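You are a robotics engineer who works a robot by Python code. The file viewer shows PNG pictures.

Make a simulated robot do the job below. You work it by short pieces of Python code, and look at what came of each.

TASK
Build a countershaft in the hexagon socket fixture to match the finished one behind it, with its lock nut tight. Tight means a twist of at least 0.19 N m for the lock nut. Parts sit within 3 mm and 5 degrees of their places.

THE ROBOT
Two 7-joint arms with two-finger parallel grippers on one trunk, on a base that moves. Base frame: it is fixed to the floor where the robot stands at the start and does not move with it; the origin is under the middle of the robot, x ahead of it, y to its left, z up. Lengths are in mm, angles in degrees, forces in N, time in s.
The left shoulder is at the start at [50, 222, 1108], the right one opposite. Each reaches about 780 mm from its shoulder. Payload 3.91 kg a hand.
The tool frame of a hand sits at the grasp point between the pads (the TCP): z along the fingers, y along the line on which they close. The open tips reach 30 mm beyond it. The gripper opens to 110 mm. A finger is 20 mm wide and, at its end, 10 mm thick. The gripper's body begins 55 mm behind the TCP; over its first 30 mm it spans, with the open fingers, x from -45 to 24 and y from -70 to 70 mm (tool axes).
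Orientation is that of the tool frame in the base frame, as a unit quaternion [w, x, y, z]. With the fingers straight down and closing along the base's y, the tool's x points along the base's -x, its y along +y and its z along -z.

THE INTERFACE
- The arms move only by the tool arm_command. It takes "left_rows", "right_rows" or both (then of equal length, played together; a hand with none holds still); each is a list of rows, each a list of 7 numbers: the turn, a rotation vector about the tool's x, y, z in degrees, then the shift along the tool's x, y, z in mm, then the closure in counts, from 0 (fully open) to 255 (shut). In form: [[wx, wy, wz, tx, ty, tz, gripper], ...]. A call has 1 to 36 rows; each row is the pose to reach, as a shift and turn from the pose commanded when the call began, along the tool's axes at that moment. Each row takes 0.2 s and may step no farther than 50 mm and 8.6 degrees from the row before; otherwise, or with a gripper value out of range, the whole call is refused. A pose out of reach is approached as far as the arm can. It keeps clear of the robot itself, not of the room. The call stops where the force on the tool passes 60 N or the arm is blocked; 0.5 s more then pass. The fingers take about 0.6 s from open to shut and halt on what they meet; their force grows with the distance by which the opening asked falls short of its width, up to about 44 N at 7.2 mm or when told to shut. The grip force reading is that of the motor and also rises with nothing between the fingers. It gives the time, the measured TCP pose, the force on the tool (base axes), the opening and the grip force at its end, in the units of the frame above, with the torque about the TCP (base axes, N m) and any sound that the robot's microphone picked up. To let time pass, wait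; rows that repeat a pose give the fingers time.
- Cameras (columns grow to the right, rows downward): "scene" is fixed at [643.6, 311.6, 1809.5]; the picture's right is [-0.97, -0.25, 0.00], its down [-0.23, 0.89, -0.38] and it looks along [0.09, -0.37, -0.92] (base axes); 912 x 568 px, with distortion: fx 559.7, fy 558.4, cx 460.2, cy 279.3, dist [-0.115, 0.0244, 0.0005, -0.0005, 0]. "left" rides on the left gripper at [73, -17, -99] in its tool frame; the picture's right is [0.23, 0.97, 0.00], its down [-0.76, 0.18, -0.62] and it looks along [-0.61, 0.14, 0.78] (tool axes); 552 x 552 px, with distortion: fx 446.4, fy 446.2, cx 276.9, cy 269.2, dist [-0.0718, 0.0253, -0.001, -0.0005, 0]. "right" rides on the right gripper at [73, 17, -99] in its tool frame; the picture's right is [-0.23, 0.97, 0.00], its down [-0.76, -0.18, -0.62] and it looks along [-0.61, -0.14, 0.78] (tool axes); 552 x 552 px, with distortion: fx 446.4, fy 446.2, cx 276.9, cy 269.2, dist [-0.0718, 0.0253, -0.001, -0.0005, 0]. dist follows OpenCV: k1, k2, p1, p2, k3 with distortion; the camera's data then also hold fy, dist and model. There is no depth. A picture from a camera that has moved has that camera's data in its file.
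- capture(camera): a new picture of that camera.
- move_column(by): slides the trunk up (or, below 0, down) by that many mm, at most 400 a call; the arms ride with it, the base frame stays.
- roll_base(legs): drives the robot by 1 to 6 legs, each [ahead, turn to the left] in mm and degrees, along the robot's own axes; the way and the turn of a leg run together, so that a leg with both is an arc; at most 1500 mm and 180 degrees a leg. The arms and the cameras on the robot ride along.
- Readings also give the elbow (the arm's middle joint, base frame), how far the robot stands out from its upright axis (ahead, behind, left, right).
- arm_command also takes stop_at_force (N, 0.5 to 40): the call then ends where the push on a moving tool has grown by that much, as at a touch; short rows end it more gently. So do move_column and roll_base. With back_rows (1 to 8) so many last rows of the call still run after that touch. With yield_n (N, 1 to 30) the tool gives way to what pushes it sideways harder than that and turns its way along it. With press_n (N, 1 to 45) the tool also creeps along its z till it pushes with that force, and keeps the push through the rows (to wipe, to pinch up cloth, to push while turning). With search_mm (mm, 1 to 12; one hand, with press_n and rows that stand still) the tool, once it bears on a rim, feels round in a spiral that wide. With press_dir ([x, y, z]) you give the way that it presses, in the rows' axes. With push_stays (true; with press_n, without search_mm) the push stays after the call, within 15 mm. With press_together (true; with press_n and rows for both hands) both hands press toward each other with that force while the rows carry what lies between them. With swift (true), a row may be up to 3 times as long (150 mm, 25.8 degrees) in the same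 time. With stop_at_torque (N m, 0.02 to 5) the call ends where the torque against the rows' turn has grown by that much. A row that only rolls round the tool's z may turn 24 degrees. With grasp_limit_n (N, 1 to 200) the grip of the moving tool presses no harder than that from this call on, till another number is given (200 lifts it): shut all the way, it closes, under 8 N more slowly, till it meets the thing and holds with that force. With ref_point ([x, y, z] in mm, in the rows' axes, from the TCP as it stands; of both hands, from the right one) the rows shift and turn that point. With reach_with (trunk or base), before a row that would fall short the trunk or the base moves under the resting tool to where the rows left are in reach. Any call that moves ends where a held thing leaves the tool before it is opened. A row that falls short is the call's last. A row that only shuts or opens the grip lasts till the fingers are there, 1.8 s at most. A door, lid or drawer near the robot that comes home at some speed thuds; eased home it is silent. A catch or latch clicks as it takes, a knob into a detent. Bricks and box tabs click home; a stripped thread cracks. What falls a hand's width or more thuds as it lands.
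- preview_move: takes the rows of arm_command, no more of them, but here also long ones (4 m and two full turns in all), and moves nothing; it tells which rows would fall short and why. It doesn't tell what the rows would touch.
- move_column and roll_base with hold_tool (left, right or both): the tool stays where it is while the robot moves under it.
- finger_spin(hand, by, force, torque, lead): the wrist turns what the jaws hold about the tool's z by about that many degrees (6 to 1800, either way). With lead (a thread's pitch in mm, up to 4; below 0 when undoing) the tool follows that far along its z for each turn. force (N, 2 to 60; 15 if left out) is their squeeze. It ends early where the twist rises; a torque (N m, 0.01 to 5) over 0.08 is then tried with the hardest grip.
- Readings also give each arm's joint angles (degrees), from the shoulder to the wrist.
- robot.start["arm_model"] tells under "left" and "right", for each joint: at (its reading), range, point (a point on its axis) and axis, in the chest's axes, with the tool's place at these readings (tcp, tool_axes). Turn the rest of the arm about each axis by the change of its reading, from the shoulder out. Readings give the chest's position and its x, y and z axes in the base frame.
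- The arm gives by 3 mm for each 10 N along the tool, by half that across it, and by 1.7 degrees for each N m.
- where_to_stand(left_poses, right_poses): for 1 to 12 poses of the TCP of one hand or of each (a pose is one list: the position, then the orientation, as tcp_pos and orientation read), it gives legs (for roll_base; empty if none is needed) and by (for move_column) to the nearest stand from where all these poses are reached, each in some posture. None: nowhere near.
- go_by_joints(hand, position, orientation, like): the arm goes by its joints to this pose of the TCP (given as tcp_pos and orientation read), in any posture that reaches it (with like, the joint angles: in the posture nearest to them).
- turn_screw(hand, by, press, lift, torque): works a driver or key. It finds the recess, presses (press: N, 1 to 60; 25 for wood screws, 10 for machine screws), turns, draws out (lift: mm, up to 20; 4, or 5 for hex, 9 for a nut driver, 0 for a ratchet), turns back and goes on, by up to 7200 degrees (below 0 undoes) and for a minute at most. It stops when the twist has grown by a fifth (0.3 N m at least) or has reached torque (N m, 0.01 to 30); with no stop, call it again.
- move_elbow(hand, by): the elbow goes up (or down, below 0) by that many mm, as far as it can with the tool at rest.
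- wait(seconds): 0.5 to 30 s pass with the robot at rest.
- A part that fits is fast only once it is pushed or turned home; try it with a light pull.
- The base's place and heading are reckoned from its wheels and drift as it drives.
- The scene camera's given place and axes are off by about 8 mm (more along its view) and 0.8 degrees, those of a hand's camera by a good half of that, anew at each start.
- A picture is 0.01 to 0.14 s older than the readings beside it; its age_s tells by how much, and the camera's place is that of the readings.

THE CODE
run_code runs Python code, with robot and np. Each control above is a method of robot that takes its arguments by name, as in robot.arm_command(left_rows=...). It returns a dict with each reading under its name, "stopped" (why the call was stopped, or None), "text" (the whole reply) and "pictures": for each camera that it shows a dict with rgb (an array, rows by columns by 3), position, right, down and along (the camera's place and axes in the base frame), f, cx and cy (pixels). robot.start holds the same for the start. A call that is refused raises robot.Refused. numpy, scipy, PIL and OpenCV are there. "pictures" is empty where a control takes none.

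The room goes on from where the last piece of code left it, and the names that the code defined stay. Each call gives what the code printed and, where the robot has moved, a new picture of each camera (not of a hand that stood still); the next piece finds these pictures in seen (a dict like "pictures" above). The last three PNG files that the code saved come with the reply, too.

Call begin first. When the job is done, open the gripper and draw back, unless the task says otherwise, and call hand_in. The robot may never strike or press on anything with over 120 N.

Request:
begin()

```text
The code runs in /workdir/runs/start0.
time_s: 0.0
left_tcp_pos: [463.2, 43.3, 1131.0]
left_orientation: [0.0, -0.002, 1.0, 0.0]
left_contact_force: [0.9, -0.3, 0.8]
left_torque: [-0.02, -0.01, 0.0]
left_width: 110.1
left_grasp_force: 0.2
left_joint angles: [113.3, 14.0, -83.5, 71.6, -71.5, 108.0, -118.0]
left_elbow: [318.2, 276.0, 1225.4]
right_tcp_pos: [392.0, -267.7, 1137.9]
right_orientation: [-0.001, -0.001, 1.0, 0.0]
right_contact_force: [0.6, -0.5, -0.2]
right_torque: [0.01, 0.0, -0.03]
right_width: 110.0
right_grasp_force: 0.1
right_joint angles: [-20.2, 137.5, 37.1, 99.5, -45.6, 89.5, -146.6]
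right_elbow: [142.7, -415.5, 1314.3]
trunk travel left (down, up): [-350.0, 132.0]
robot x, y, heading: [-0.4, -1.5, 0.1]
stands out: [510.0, 293.0, 340.0, 489.0]
chest position: [-0.1, 0.1, 1108.4]
chest axes: [[1.0, 0.0, 0.0], [0.0, 1.0, 0.0], [0.0, 0.0, 1.0]]
at 0 s; pictures: scene, right, left
```

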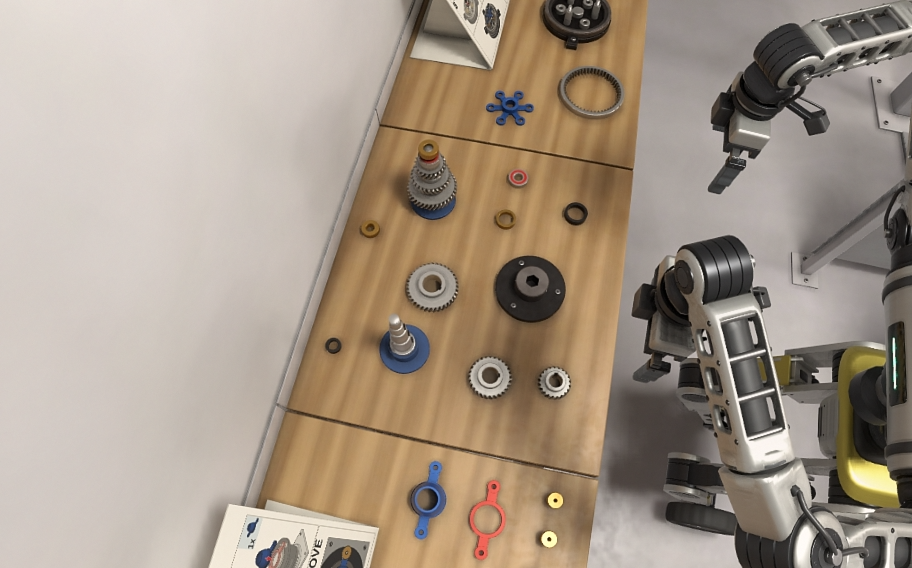

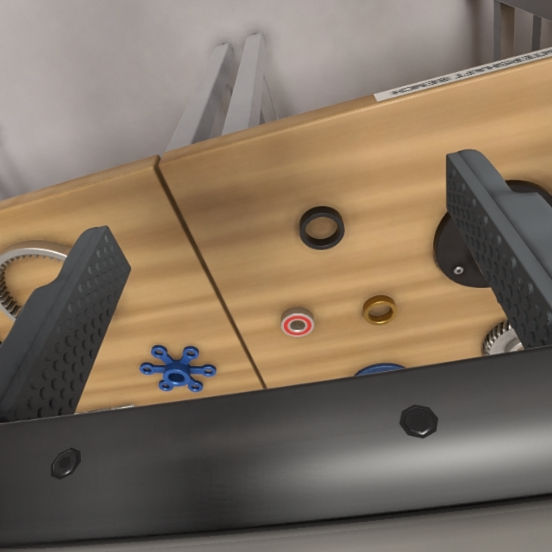

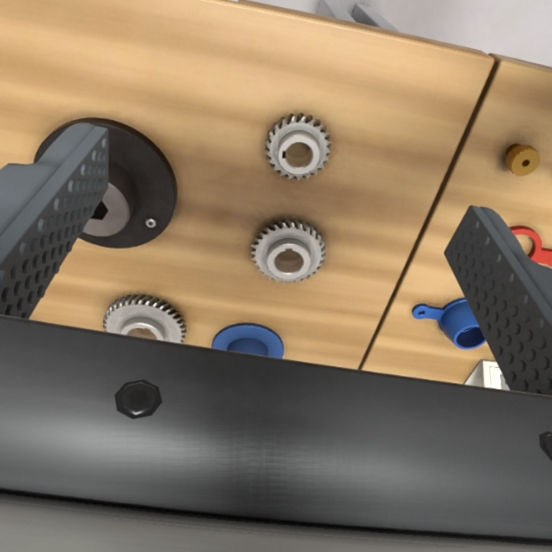

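```python
import numpy as np, cv2, os
from PIL import Image
print(robot.start.keys())
for k,v in robot.start['pictures'].items():
    print(k,{a:(b if a!='rgb' else b.shape) for a,b in v.items()})
print(robot.start['arm_model'])
sc=robot.start['pictures']['scene']['rgb']
im=Image.fromarray(sc).crop((300,120,640,440)).resize((1360,1280),Image.LANCZOS); im.save('sc.png')
print(os.getcwd())
```

```text
dict_keys(['stopped', 'text', 'time_s', 'left_tcp_pos', 'left_orientation', 'left_contact_force', 'left_torque', 'left_width', 'left_grasp_force', 'left_joint angles', 'left_elbow', 'right_tcp_pos', 'right_orientation', 'right_contact_force', 'right_torque', 'right_width', 'right_grasp_force', 'right_joint angles', 'right_elbow', 'trunk travel left (down, up)', 'robot x, y, heading', 'stands out', 'chest position', 'chest axes', 'pictures', 'arm_model'])
scene {'position': array([ 643.6,  311.6, 1809.5]), 'right': array([-0.9691, -0.2468,  0.    ]), 'down': array([-0.2279,  0.8947, -0.3841]), 'along': array([ 0.0948, -0.3722, -0.9233]), 'f': 559.7, 'cx': 460.2, 'cy': 279.3, 'fy': 558.4, 'dist': array([-0.115 ,  0.0244,  0.0005, -0.0005,  0.    ]), 'model': 'radial', 'age_s': 0.043, 'rgb': (568, 912, 3)}
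right {'position': array([ 318.1, -250.6, 1237.7]), 'right': array([ 2.260e-01,  9.741e-01, -2.000e-04]), 'down': array([ 0.7614, -0.1765,  0.6238]), 'along': array([ 0.6076, -0.1413, -0.7815]), 'f': 446.4, 'cx': 276.9, 'cy': 269.2, 'fy': 446.2, 'dist': array([-0.0718,  0.0253, -0.001 , -0.0005,  0.    ]), 'model': 'radial', 'age_s': 0.04, 'rgb': (552, 552, 3)}
left {'position': array([ 390.9,   26.1, 1230.3]), 'right': array([-2.281e-01,  9.736e-01, -4.000e-04]), 'down': array([0.7605, 0.1785, 0.6243]), 'along': array([ 0.608 ,  0.1422, -0.7812]), 'f': 446.4, 'cx': 276.9, 'cy': 269.2, 'fy': 446.2, 'dist': array([-0.0718,  0.0253, -0.001 , -0.0005,  0.    ]), 'model': 'radial', 'age_s': 0.034, 'rgb': (552, 552, 3)}
{'left': {'at': [113.32, 13.97, -83.54, 71.57, -71.51, 108.0, -118.04], 'range': [[-66.0, 170.0], [-23.0, 147.0], [-147.0, 147.0], [2.0, 144.0], [-164.0, 164.0], [-115.0, 115.0], [-172.0, 172.0]], 'point': [[50.0, 157.8, 0.0], [50.0, 222.2, 0.0], [129.6, 243.8, 34.3], [318.7, 274.8, 118.3], [375.9, 208.2, 152.8], [463.7, 44.0, 213.5], [463.7, 43.9, 158.5]], 'axis': [[0.0, -1.0, 0.0], [-0.3958, 0.0, 0.9183], [-0.8912, -0.2413, -0.3841], [0.4182, -0.1092, -0.9018], [-0.4485, 0.8385, -0.3096], [0.8818, 0.4717, 0.0002], [-0.0004, 0.0004, 1.0]], 'slides': [False, False, False, False, False, False, False], 'tcp': [463.8, 43.9, 23.5], 'tool_axes': [[-1.0, -0.0018, -0.0004], [-0.0018, 1.0, -0.0004], [0.0004, -0.0004, -1.0]]}, 'right': {'at': [-20.19, 137.5, 37.09, 99.51, -45.55, 89.5, -146.61], 'range': [[-66.0, 170.0], [-23.0, 147.0], [-147.0, 147.0], [2.0, 144.0], [-164.0, 164.0], [-115.0, 115.0], [-172.0, 172.0]], 'point': [[50.0, -157.8, 0.0], [50.0, -222.2, 0.0], [72.7, -282.6, 61.8], [143.5, -414.4, 208.1], [228.4, -375.6, 221.3], [391.9, -267.8, 219.6], [391.9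, -267.8, 164.6]], 'axis': [[0.0, -1.0, 0.0], [-0.9386, 0.0, 0.3451], [0.2544, -0.6756, 0.692], [-0.3801, 0.5881, 0.7139], [0.835, 0.5502, -0.0087], [-0.5502, 0.835, 0.0001], [0.0001, 0.0001, -1.0]], 'slides': [False, False, False, False, False, False, False], 'tcp': [391.9, -267.8, 29.6], 'tool_axes': [[-1.0, 0.0001, -0.0001], [0.0001, 1.0, 0.0001], [0.0001, 0.0001, -1.0]]}}
/workdir/runs/start0
at 0 s; pictures: sc.png
```

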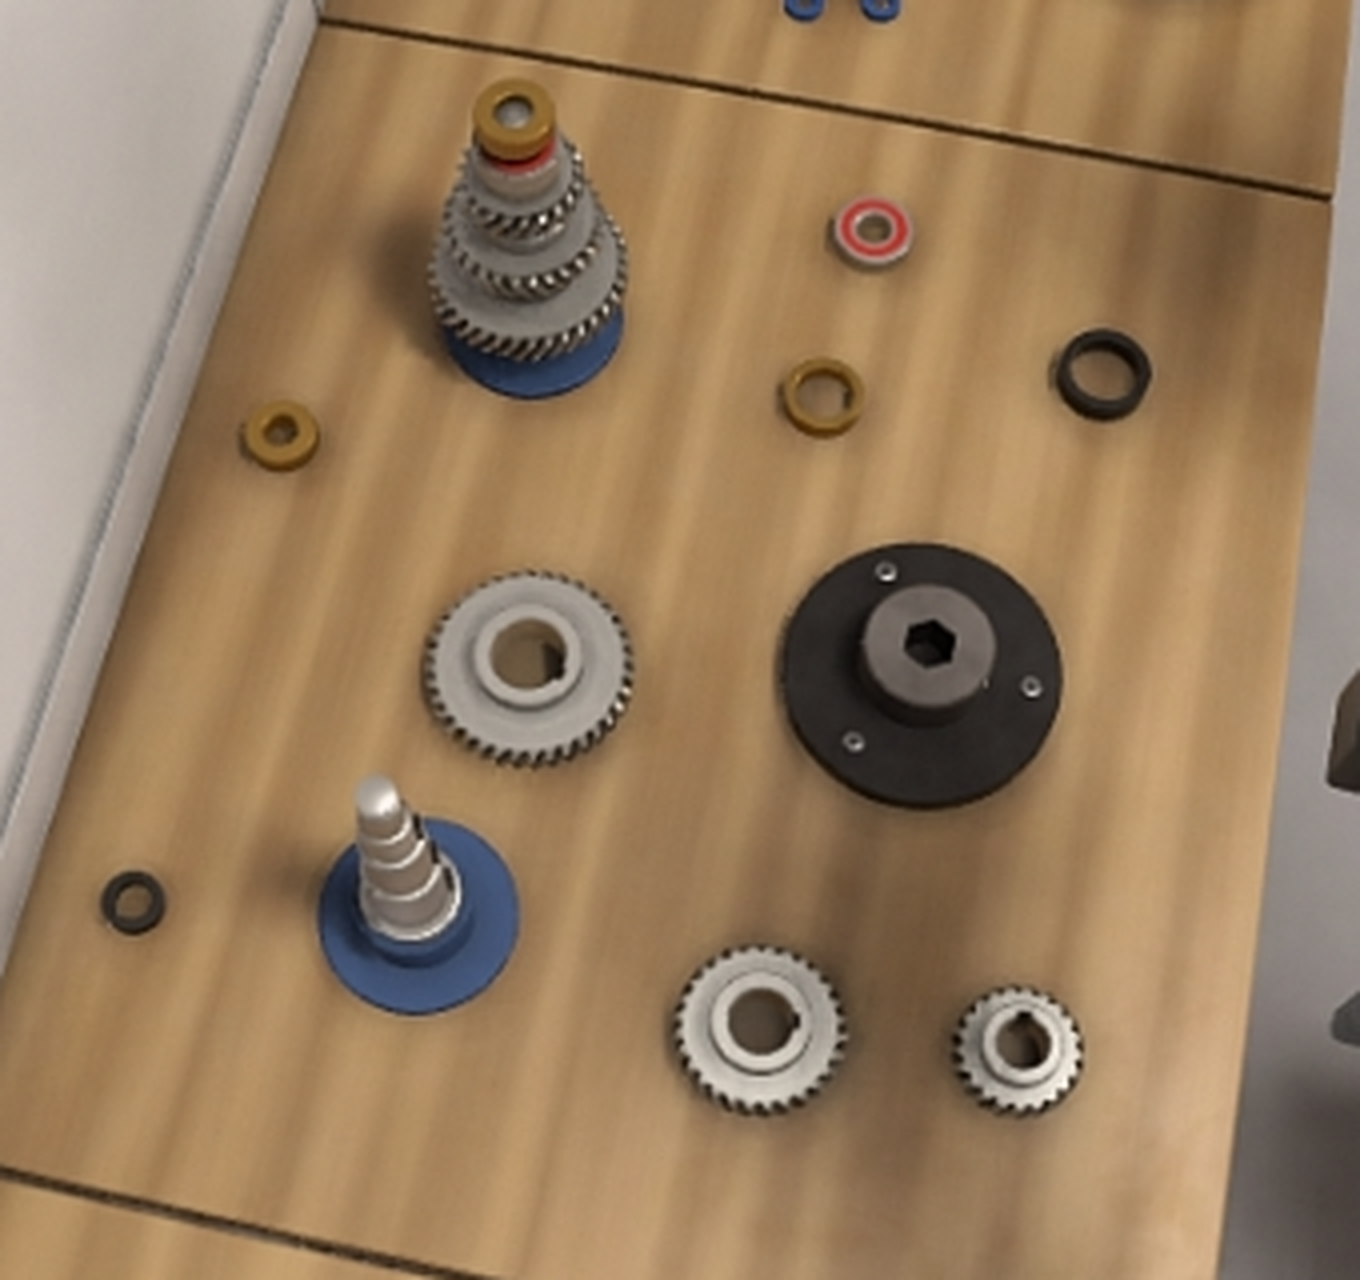

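```python
from scipy.spatial.transform import Rotation as Rot
from scipy.optimize import least_squares
np.set_printoptions(precision=2,suppress=True,linewidth=160)
def Kof(p): return np.array([[p['f'],0,p['cx']],[0,p['fy'],p['cy']],[0,0,1.]])
def Rc(p): 
    M=np.array([p['right'],p['down'],p['along']]).T
    u,s,vt=np.linalg.svd(M); return u@vt
def ray(p,uv):
    n=cv2.undistortPointsIter(np.array([[uv]],float),Kof(p),np.array(p['dist']),None,None,(3,50,1e-9))[0,0]
    d=Rc(p)@np.array([n[0],n[1],1]); return np.array(p['position'],float),d/np.linalg.norm(d)
def onz(p,uv,z):
    o,d=ray(p,uv); return o+d*(z-o[2])/d[2]
def proj(p,X):
    X=np.atleast_2d(np.array(X,float)); c=(X-p['position'])@Rc(p)
    return cv2.projectPoints(c.reshape(-1,1,3),np.zeros(3),np.zeros(3),Kof(p),np.array(p['dist']))[0].reshape(-1,2)
def tri(obs):
    A=np.zeros((3,3));b=np.zeros(3)
    for p,uv in obs:
        o,d=ray(p,uv);M=np.eye(3)-np.outer(d,d);A+=M;b+=M@o
    X=np.linalg.solve(A,b)
    return X,[np.round(proj(p,X)[0]-uv,1) for p,uv in obs]
P0=robot.start['pictures']
S,L,R=P0['scene'],P0['left'],P0['right']
def s(u,v): return (300+u/4-0.375,120+v/4-0.375)
print('bearing',tri([(S,s(873,229)),(R,(297,323))]))
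print('brass ring',tri([(S,s(823,394)),(R,(379,311))]))
print('black ring',tri([(S,s(1104,371)),(R,(321,229))]))
print('small gear',tri([(S,s(1021,1043)),(L,(298,153))]))
print('mid gear',tri([(S,s(761,1021)),(L,(288,260))]))
print('screw',tri([(S,s(853,741)),(L,(151,222))]))
print('screw',tri([(S,s(886,571)),(R,(459,270))]))
```

```text
bearing (array([ 684.57, -310.34,  871.11]), [array([-0.2, -1.1]), array([ 1.2, -1.4])])
brass ring (array([ 689.25, -214.95,  868.31]), [array([-0.4, -1.3]), array([ 1.5, -1.8])])
black ring (array([ 560.92, -260.64,  870.97]), [array([-0.6, -1.7]), array([ 2.2, -2.9])])
small gear (array([538.56,  77.71, 881.55]), [array([0.2, 0.5]), array([-1. ,  0.5])])
mid gear (array([646.86,  96.01, 884.78]), [array([0.2, 0.6]), array([-1. ,  0.4])])
screw (array([636.5 , -38.06, 879.16]), [array([0. , 0.4]), array([-0.8,  0.2])])
screw (array([ 641.44, -127.79,  875.4 ]), [array([-0.7, -1.5]), array([ 1.8, -2.3])])
at 0 s; pictures: none, as the robot has not moved
```

```python
for n,uv,z in [('fixture top',(930,643),905),('fixture base',(922,672),875),('big gear',(529,652),885),('shaft base',(419,914),870),('small black',(133,902),872),('nut',(281,431),875),('sample base',(533,312),870),('edge1',(1330,200),865),('edge2',(1220,1270),865),('wall',(320,20),865),('wall',(0,980),865)]:
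    print(n,onz(S,s(*uv),z))
o,d=ray(S,s(514,113)); b=onz(S,s(533,312),870)
t=((b[:2]-o[:2])@d[:2])/(d[:2]@d[:2]); print('sample top',o+t*d)
o,d=ray(S,s(378,795)); b=onz(S,s(419,914),870)
t=((b[:2]-o[:2])@d[:2])/(d[:2]@d[:2]); print('shaft top',o+t*d)
print(robot.start['text'])
import inspect
print([m for m in dir(robot) if not m.startswith('_')])
```

```text
fixture top [613.81 -82.18 905.  ]
fixture base [613.51 -80.45 875.  ]
big gear [785.93 -42.38 885.  ]
shaft base [801.87  82.26 870.  ]
small black [923.98 108.93 872.  ]
nut [ 931.15 -126.23  875.  ]
sample base [ 833.96 -220.9   870.  ]
edge1 [ 462.6  -388.89  865.  ]
edge2 [437.91 147.25 865.  ]
wall [ 990.66 -368.14  865.  ]
wall [971.2  155.61 865.  ]
sample top [ 834.72 -220.63 1032.48]
shaft top [ 801.87   82.26 1032.02]
time_s: 0.0
left_tcp_pos: [463.2, 43.3, 1131.0]
left_orientation: [0.0, -0.002, 1.0, 0.0]
left_contact_force: [0.9, -0.3, 0.8]
left_torque: [-0.02, -0.01, 0.0]
left_width: 110.1
left_grasp_force: 0.2
left_joint angles: [113.3, 14.0, -83.5, 71.6, -71.5, 108.0, -118.0]
left_elbow: [318.2, 276.0, 1225.4]
right_tcp_pos: [392.0, -267.7, 1137.9]
right_orientation: [-0.001, -0.001, 1.0, 0.0]
right_contact_force: [0.6, -0.5, -0.2]
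right_torque: [0.01, 0.0, -0.03]
right_width: 110.0
right_grasp_force: 0.1
right_joint angles: [-20.2, 137.5, 37.1, 99.5, -45.6, 89.5, -146.6]
right_elbow: [142.7, -415.5, 1314.3]
trunk travel left (down, up): [-350.0, 132.0]
robot x, y, heading: [-0.4, -1.5, 0.1]
stands out: [510.0, 293.0, 340.0, 489.0]
chest position: [-0.1, 0.1, 1108.4]
chest axes: [[1.0, 0.0, 0.0], [0.0, 1.0, 0.0], [0.0, 0.0, 1.0]]
['Refused', 'start']
at 0 s; pictures: none, as the robot has not moved
```

```python
Image.fromarray(sc).crop((560,0,912,568)).resize((880,1420),Image.LANCZOS).save('sc.png')
for n,uv,z in [('wheel front',(665,515),100),('wheel2',(680,378),100),('yellow',(840,420),400),('leg foot',(805,270),0),('leg foot2',(890,105),0),('chest',(885,360),1108)]:
    print(n,onz(S,uv,z))
DOWN=[0,0,1,0]
for hand,pts in [('left',[[614,-82,900],[614,-82,1100],[802,82,960],[786,-42,885],[924,109,880]]),('right',[[614,-82,900],[614,-82,1100],[931,-126,880],[560,-260,880]]),('left',[[614,-82,900],[614,-82,1100]]),('right',[[614,-82,900],[614,-82,1100]])]:
    r=robot.where_to_stand(**{hand+'_poses':[p+DOWN for p in pts]}); print(hand,r['text'])
```

```text
wheel front [ 59.58 195.07 100.  ]
wheel2 [  65.98 -221.85  100.  ]
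yellow [-271.44 -115.46  400.  ]
leg foot [-394.98 -768.65    0.  ]
leg foot2 [ -806.95 -1699.4      0.  ]
chest [ 122.37    1.15 1108.  ]
left legs: [[225.0, 0.0], [0.0, -60.0]]
by: 0.0
right legs: [[225.0, 0.0], [0.0, 90.0]]
by: -100.0
left legs: [[0.0, -18.4], [237.2, 0.0], [0.0, 18.4]]
by: 0.0
right legs: [[0.0, 26.6], [167.7, 0.0], [0.0, -26.6]]
by: 0.0
at 0 s; pictures: scene, sc.png
```

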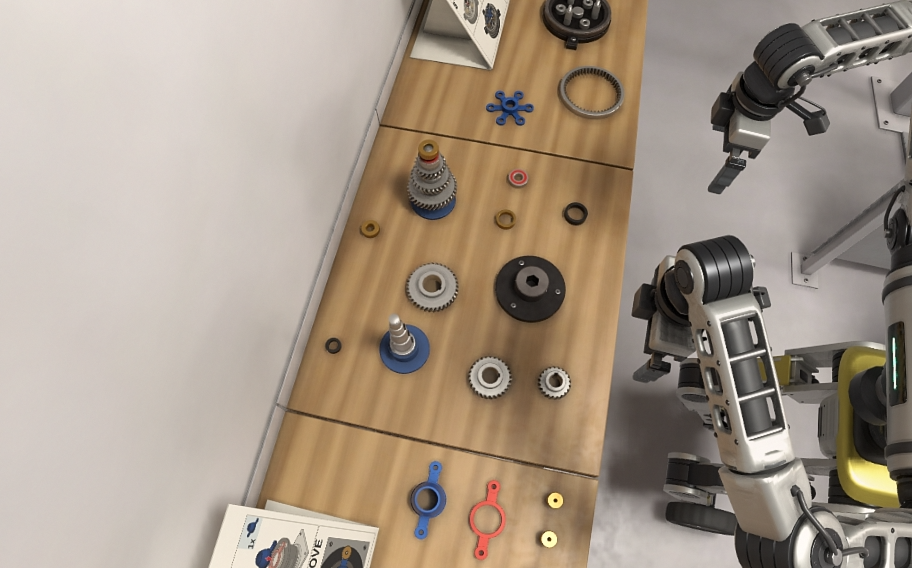

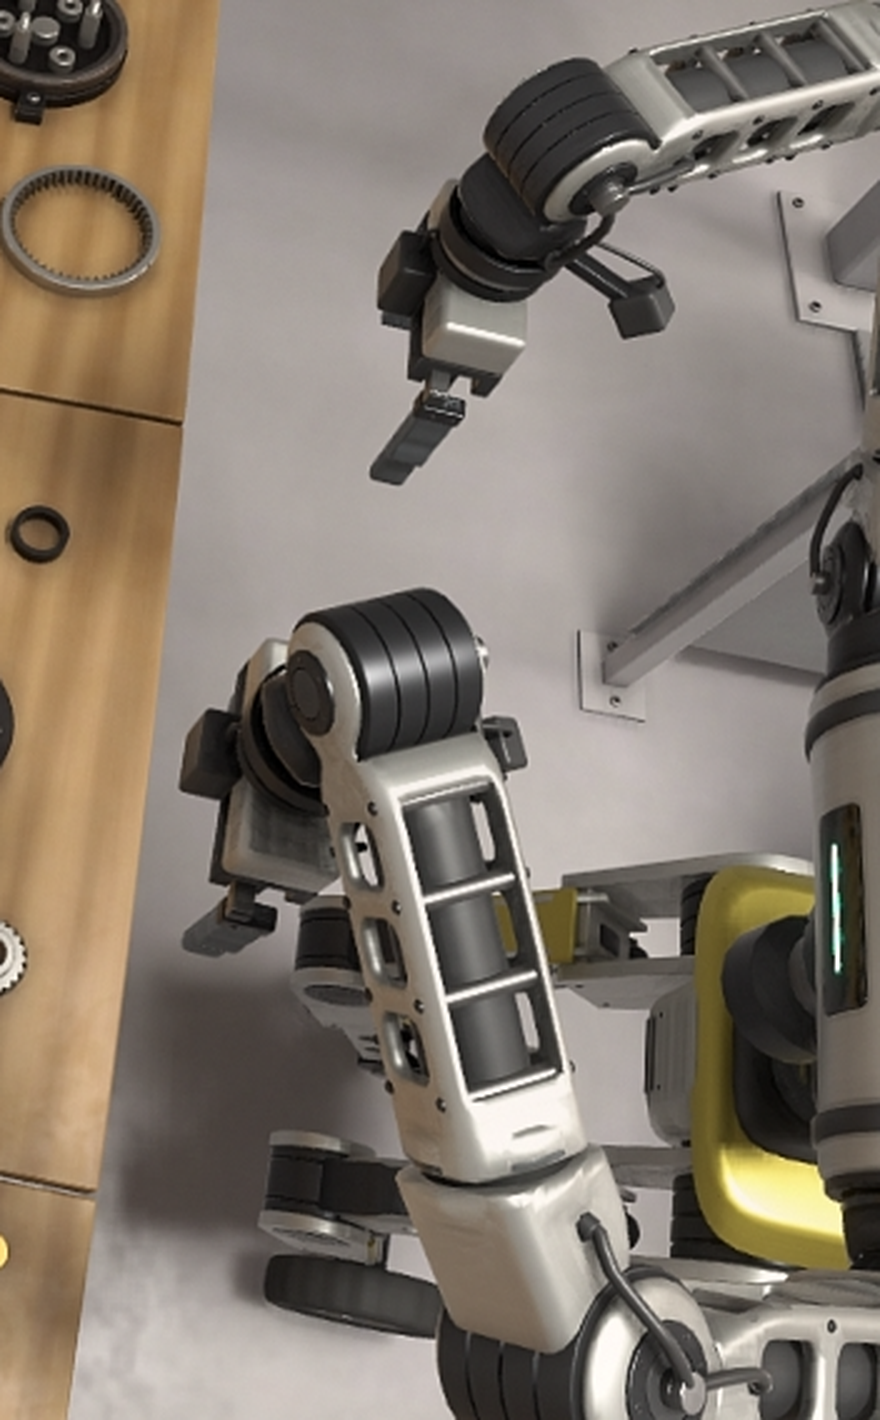

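```python
print(onz(R,(222,45),0),onz(R,(255,35),0),onz(R,(157,157),865),onz(L,(495,55),865))
print(onz(L,(330,5),0))
for z in (200,300,400,500): print(z,onz(S,(665,470),z),onz(S,(678,380),z))
r=robot.wait(seconds=0.5); print(r['text'])
```

```text
[ 532.43 -444.98    0.  ] [ 528.95 -356.62    0.  ] [ 458.27 -393.52  865.  ] [430.29 208.51 865.  ]
[517.94 188.26   0.  ]
200 [110.45  82.37 200.  ] [ 105.04 -183.2   200.  ]
300 [143.58  96.61 300.  ] [ 138.5  -152.45  300.  ]
400 [176.7  110.86 400.  ] [ 171.96 -121.71  400.  ]
500 [209.83 125.1  500.  ] [205.42 -90.97 500.  ]
time_s: 0.5
left_tcp_pos: [463.2, 43.2, 1130.9]
left_orientation: [0.0, -0.002, 1.0, 0.0]
left_contact_force: [0.2, -0.4, 0.1]
left_mean force: [0.43, 0.07, -0.04]
left_torque: [-0.01, 0.0, -0.02]
left_width: 110.1
left_grasp_force: 0.1
left_joint angles: [113.3, 14.0, -83.5, 71.6, -71.5, 108.0, -118.0]
left_elbow: [318.2, 276.0, 1225.4]
right_tcp_pos: [392.1, -267.7, 1137.9]
right_orientation: [-0.001, -0.001, 1.0, 0.0]
right_contact_force: [-0.2, -0.9, -0.4]
right_mean force: [-0.06, -0.31, 0.2]
right_torque: [-0.02, -0.02, 0.0]
right_width: 110.0
right_grasp_force: 0.0
right_joint angles: [-20.2, 137.5, 37.1, 99.5, -45.5, 89.5, -146.6]
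right_elbow: [142.7, -415.5, 1314.3]
trunk travel left (down, up): [-350.0, 132.0]
robot x, y, heading: [-0.4, -1.5, 0.1]
stands out: [510.0, 293.0, 340.0, 489.0]
chest position: [-0.1, 0.1, 1108.4]
chest axes: [[1.0, 0.0, 0.0], [0.0, 1.0, 0.0], [0.0, 0.0, 1.0]]
at 1 s; pictures: scene
```

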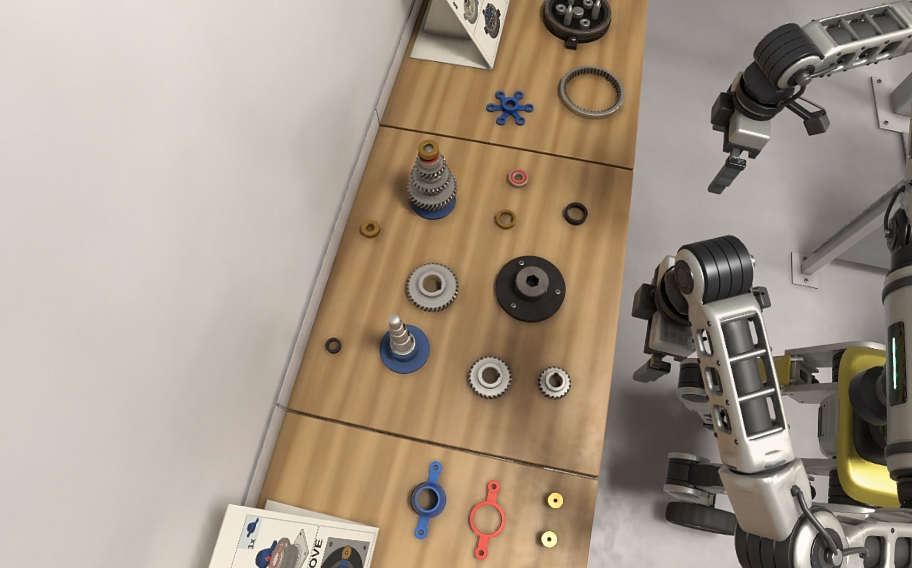

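```python
ST={'r':r}
GR={'left':0,'right':0}
def upd(r):
    if 'left_tcp_pos' in r or 'right_tcp_pos' in r:
        d=dict(ST['r']); d.update(r); ST['r']=d
    return r
def q2R(q): return Rot.from_quat([q[1],q[2],q[3],q[0]]).as_matrix()
def R2q(M):
    q=Rot.from_matrix(M).as_quat(); return [float(q[3]),float(q[0]),float(q[1]),float(q[2])]
def pose(h): 
    r=ST['r']; return np.array(r[h+'_tcp_pos'],float),q2R(r[h+'_orientation'])
RD=q2R([0,0,1,0])
def Rz(a): return Rot.from_euler('z',a,degrees=True).as_matrix()
def Ry(a): return Rot.from_euler('y',a,degrees=True).as_matrix()
def Rx(a): return Rot.from_euler('x',a,degrees=True).as_matrix()
def ori(yaw=0,pitch=0):
    # pitch>0: fingers point forward (along heading yaw)
    return Rz(yaw)@Ry(-pitch)@RD
def mkrows(h,pos,M,grip=None,step=30,astep=7,hold=0,start=None):
    p0,R0=pose(h) if start is None else start
    if M is None: M=R0
    if pos is None: pos=p0
    g=GR[h] if grip is None else grip
    t=R0.T@(np.array(pos,float)-p0); w=Rot.from_matrix(R0.T@M).as_rotvec(degrees=True)
    n=int(max(1,np.ceil(np.linalg.norm(t)/step),np.ceil(np.linalg.norm(w)/astep)))
    rows=[[*map(float,w*i/n),*map(float,t*i/n),g] for i in range(1,n+1)]
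    return rows+[rows[-1]]*hold
def brief(h,r=None):
    r=ST['r'] if r is None else r
    p,M=pose(h)
    e=Rot.from_matrix(M@RD.T).as_euler('ZYX',degrees=True)
    print(h,'t',r.get('time_s'),'p',p,'ypr',e,'F',r.get(h+'_contact_force'),'T',r.get(h+'_torque'),'w',r.get(h+'_width'),'gf',r.get(h+'_grasp_force'),'stop',r.get('stopped'))
def extra(r):
    for l in r['text'].split('\n'):
        k=l.split(':')[0]
        if not any(k.endswith(x) for x in ['time_s','tcp_pos','orientation','contact_force','_torque','_width','grasp_force','joint angles','elbow','(down, up)','heading','stands out','chest position','chest axes']): print('   >',l)
def move(h,pos=None,M=None,grip=None,step=30,astep=7,hold=0,quiet=False,**kw):
    rows=mkrows(h,pos,M,grip,step,astep,hold)
    if len(rows)>36: raise Exception('too many rows %d'%len(rows))
    r=upd(robot.arm_command(**{h+'_rows':rows},**kw))
    if grip is not None: GR[h]=grip
    if not quiet or r['stopped']: brief(h); extra(r)
    return r
def prev(h,pos,M):
    r=robot.preview_move(**{h+'_rows':mkrows(h,pos,M,step=45,astep=8)}); print(r['text']); return r
r=upd(robot.roll_base(legs=[[230,0]])); print(r['text'])
```

```text
time_s: 2.5
left_tcp_pos: [692.2, 41.0, 1131.5]
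left_orientation: [0.0, -0.001, 1.0, 0.0]
left_contact_force: [0.0, 0.0, -0.8]
left_torque: [0.0, 0.01, 0.0]
left_width: 110.1
left_grasp_force: 0.1
left_joint angles: [113.3, 13.9, -83.5, 71.6, -71.5, 108.0, -118.0]
left_elbow: [547.4, 272.0, 1229.0]
right_tcp_pos: [620.0, -269.6, 1136.6]
right_orientation: [-0.001, 0.0, 1.0, 0.0]
right_contact_force: [-0.5, 0.0, -0.2]
right_torque: [0.03, 0.03, 0.01]
right_width: 110.0
right_grasp_force: 0.2
right_joint angles: [-20.2, 137.5, 37.1, 99.5, -45.6, 89.5, -146.6]
right_elbow: [371.3, -417.3, 1316.9]
trunk travel left (down, up): [-350.0, 132.0]
robot x, y, heading: [227.7, -3.9, 0.1]
stands out: [510.0, 293.0, 340.0, 489.0]
chest position: [228.7, -1.2, 1107.4]
chest axes: [[1.0, -0.0022, -0.0004], [0.0022, 1.0, 0.0], [0.0004, 0.0, 1.0]]
at 2 s; pictures: scene, right, left
```

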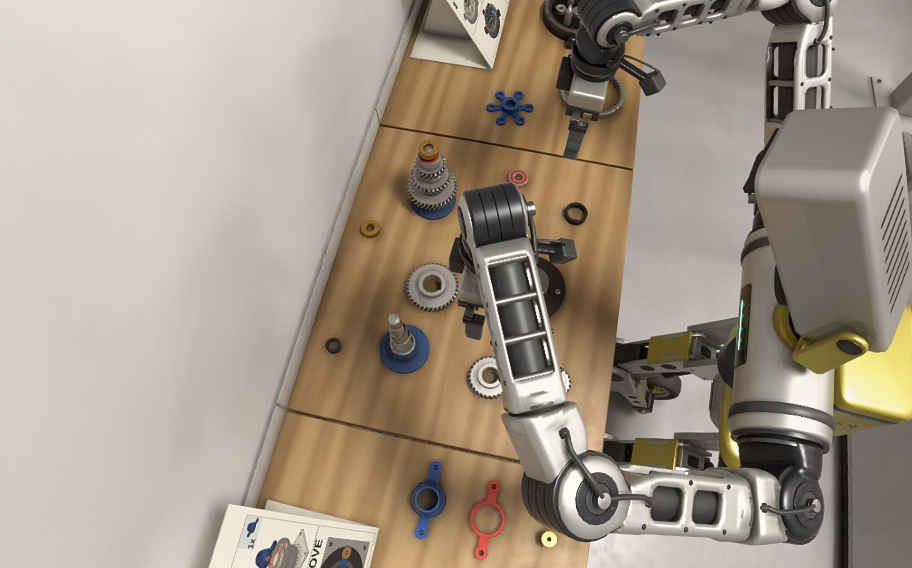

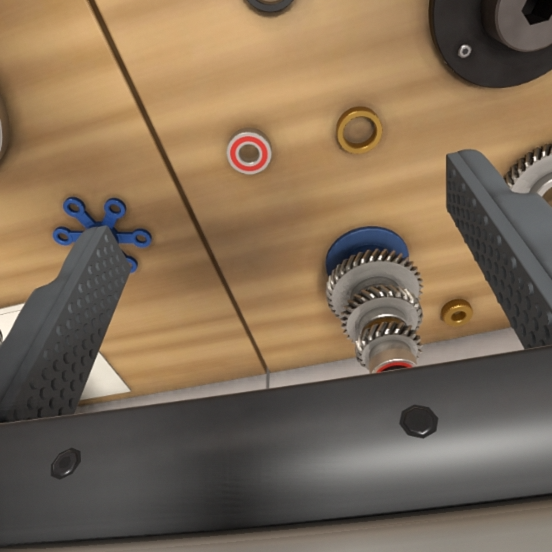

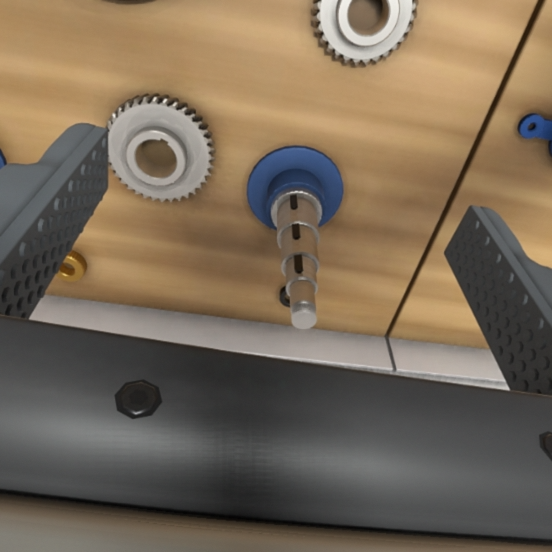

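```python
ALL=[dict(seen)]
prev('right',[700,-215,1030],ori(0,50))
prev('left',[680,70,1030],ori(0,50))
```

```text
every row is in reach
every row is in reach
at 2 s; pictures: scene
```

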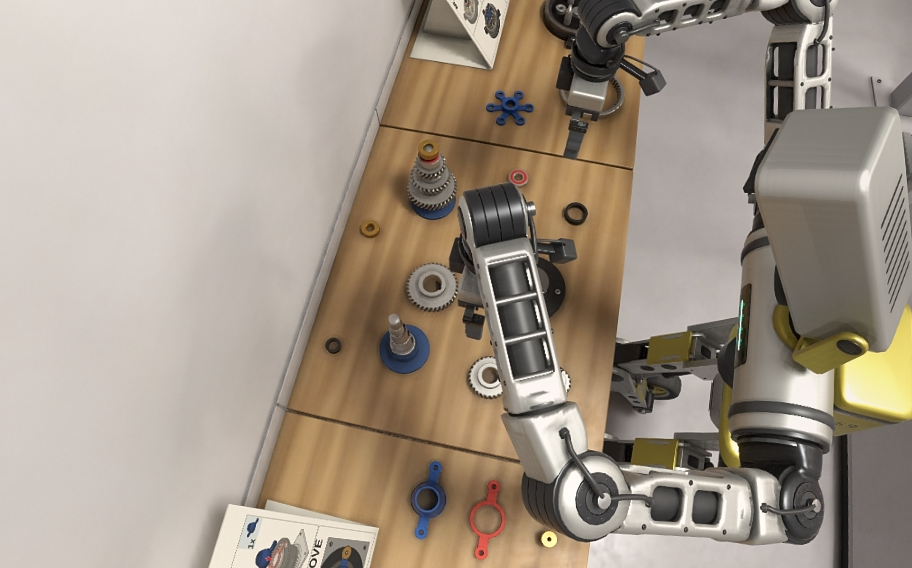

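```python
move('right',[710,-215,1020],ori(0,50))
move('left',[680,70,1020],ori(0,50))
def cap(c):
    r=robot.capture(camera=c); p=r['pictures'][c]; return p
def save(p,name,box=None,k=2,rot=True):
    im=Image.fromarray(p['rgb'])
    if box: im=im.crop(box)
    im=im.resize((int(im.width*k),int(im.height*k)),Image.BICUBIC)
    if rot: im=im.rotate(180)
    im.save(name)
pr=cap('right');pl=cap('left')
save(pr,'a.png');save(pl,'b.png')
```

```text
right t 4.5 p [ 709.4 -215.6 1022. ] ypr [ -0.25 -49.95  -0.01] F [-0.4, 0.5, -0.4] T [-0.01, -0.01, 0.01] w 110.0 gf 0.1 stop None
   > right joints allow a turn about the tool's z of: [270.0, -100.0]
left t 6.4 p [ 680.2   70.5 1019. ] ypr [  0.08 -50.31  -0.16] F [0.1, 0.7, 0.1] T [0.0, -0.02, -0.03] w 110.1 gf 0.0 stop None
   > left joints allow a turn about the tool's z of: [120.0, -290.0]
at 6 s; pictures: scene, right, left, a.png, b.png
```

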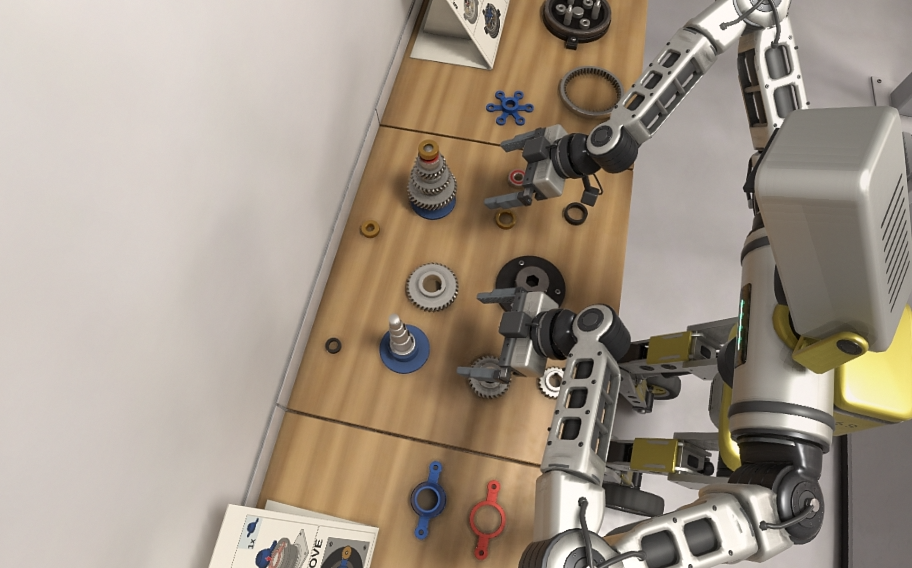

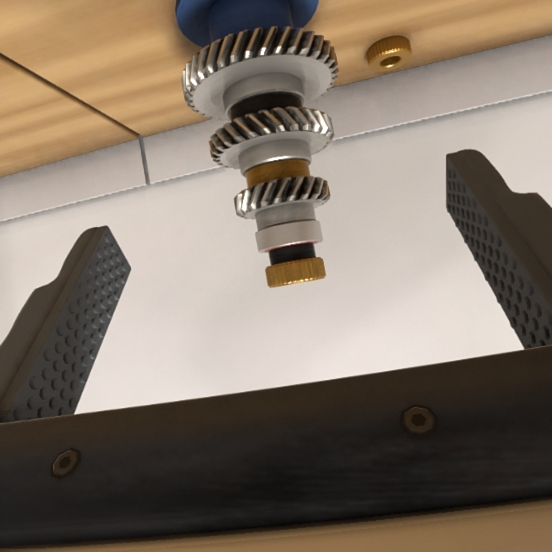

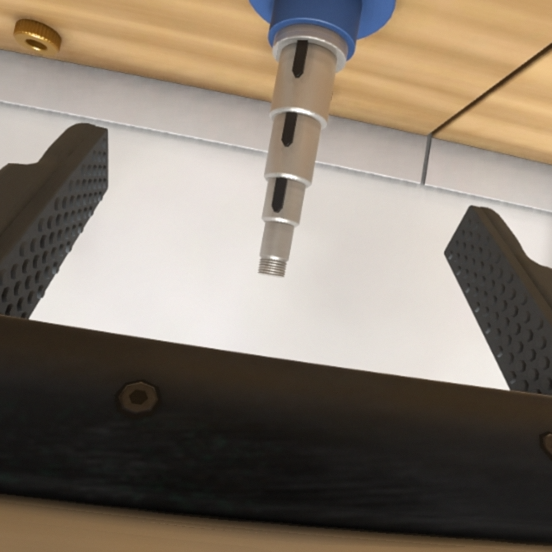

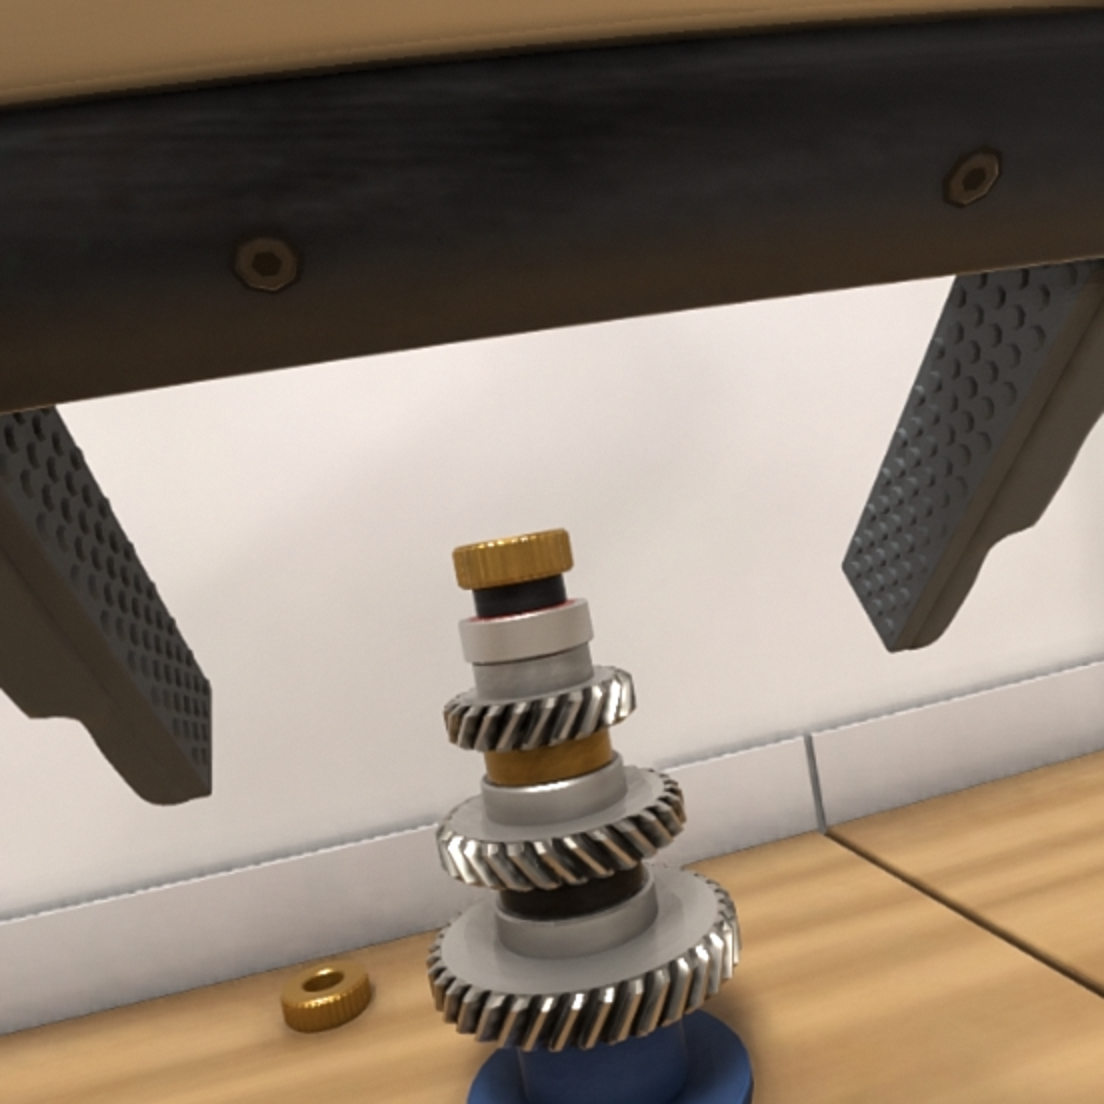

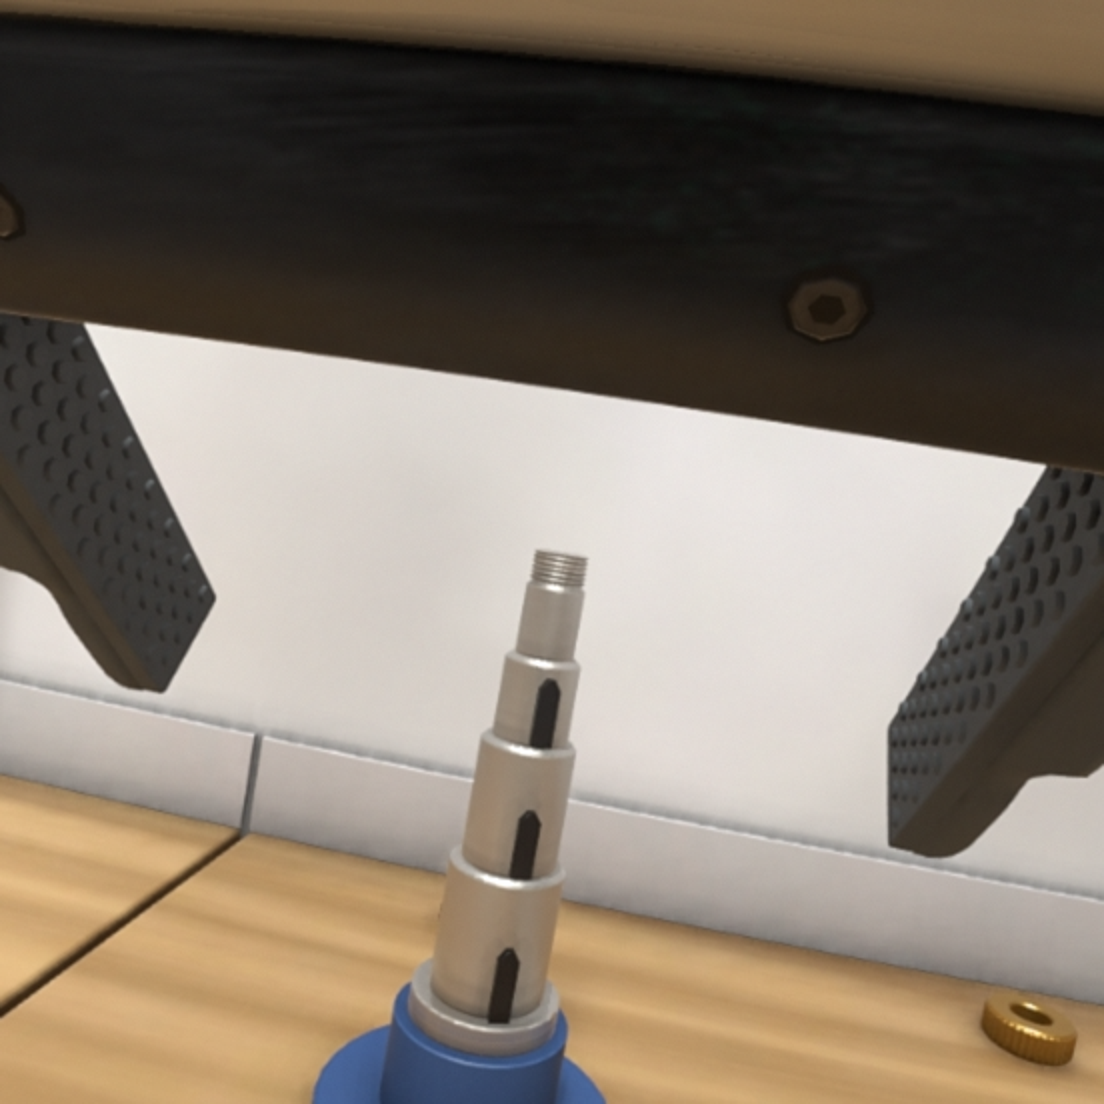

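```python
VR=[pr];VL=[pl]
move('right',[740,-215,950],ori(0,55))
pr=cap('right');VR.append(pr)
move('left',[720,75,975],ori(0,50))
pl=cap('left');VL.append(pl)
save(pr,'a.png',(130,20,450,400),3.5);save(pl,'b.png',(130,0,450,400),3.3)
```

```text
right t 7.5 p [ 739.9 -215.1  948.3] ypr [ -0.09 -55.28   0.18] F [-0.4, -0.6, 0.1] T [0.0, -0.02, -0.01] w 110.0 gf 0.0 stop None
   > right joints allow a turn about the tool's z of: [250.0, -110.0]
left t 8.3 p [719.7  74.3 974.1] ypr [ -0.41 -49.9    0.06] F [0.2, -0.5, 0.5] T [-0.01, 0.03, 0.01] w 110.1 gf 0.0 stop None
   > left joints allow a turn about the tool's z of: [120.0, -290.0]
at 8 s; pictures: scene, right, left, a.png, b.png
```

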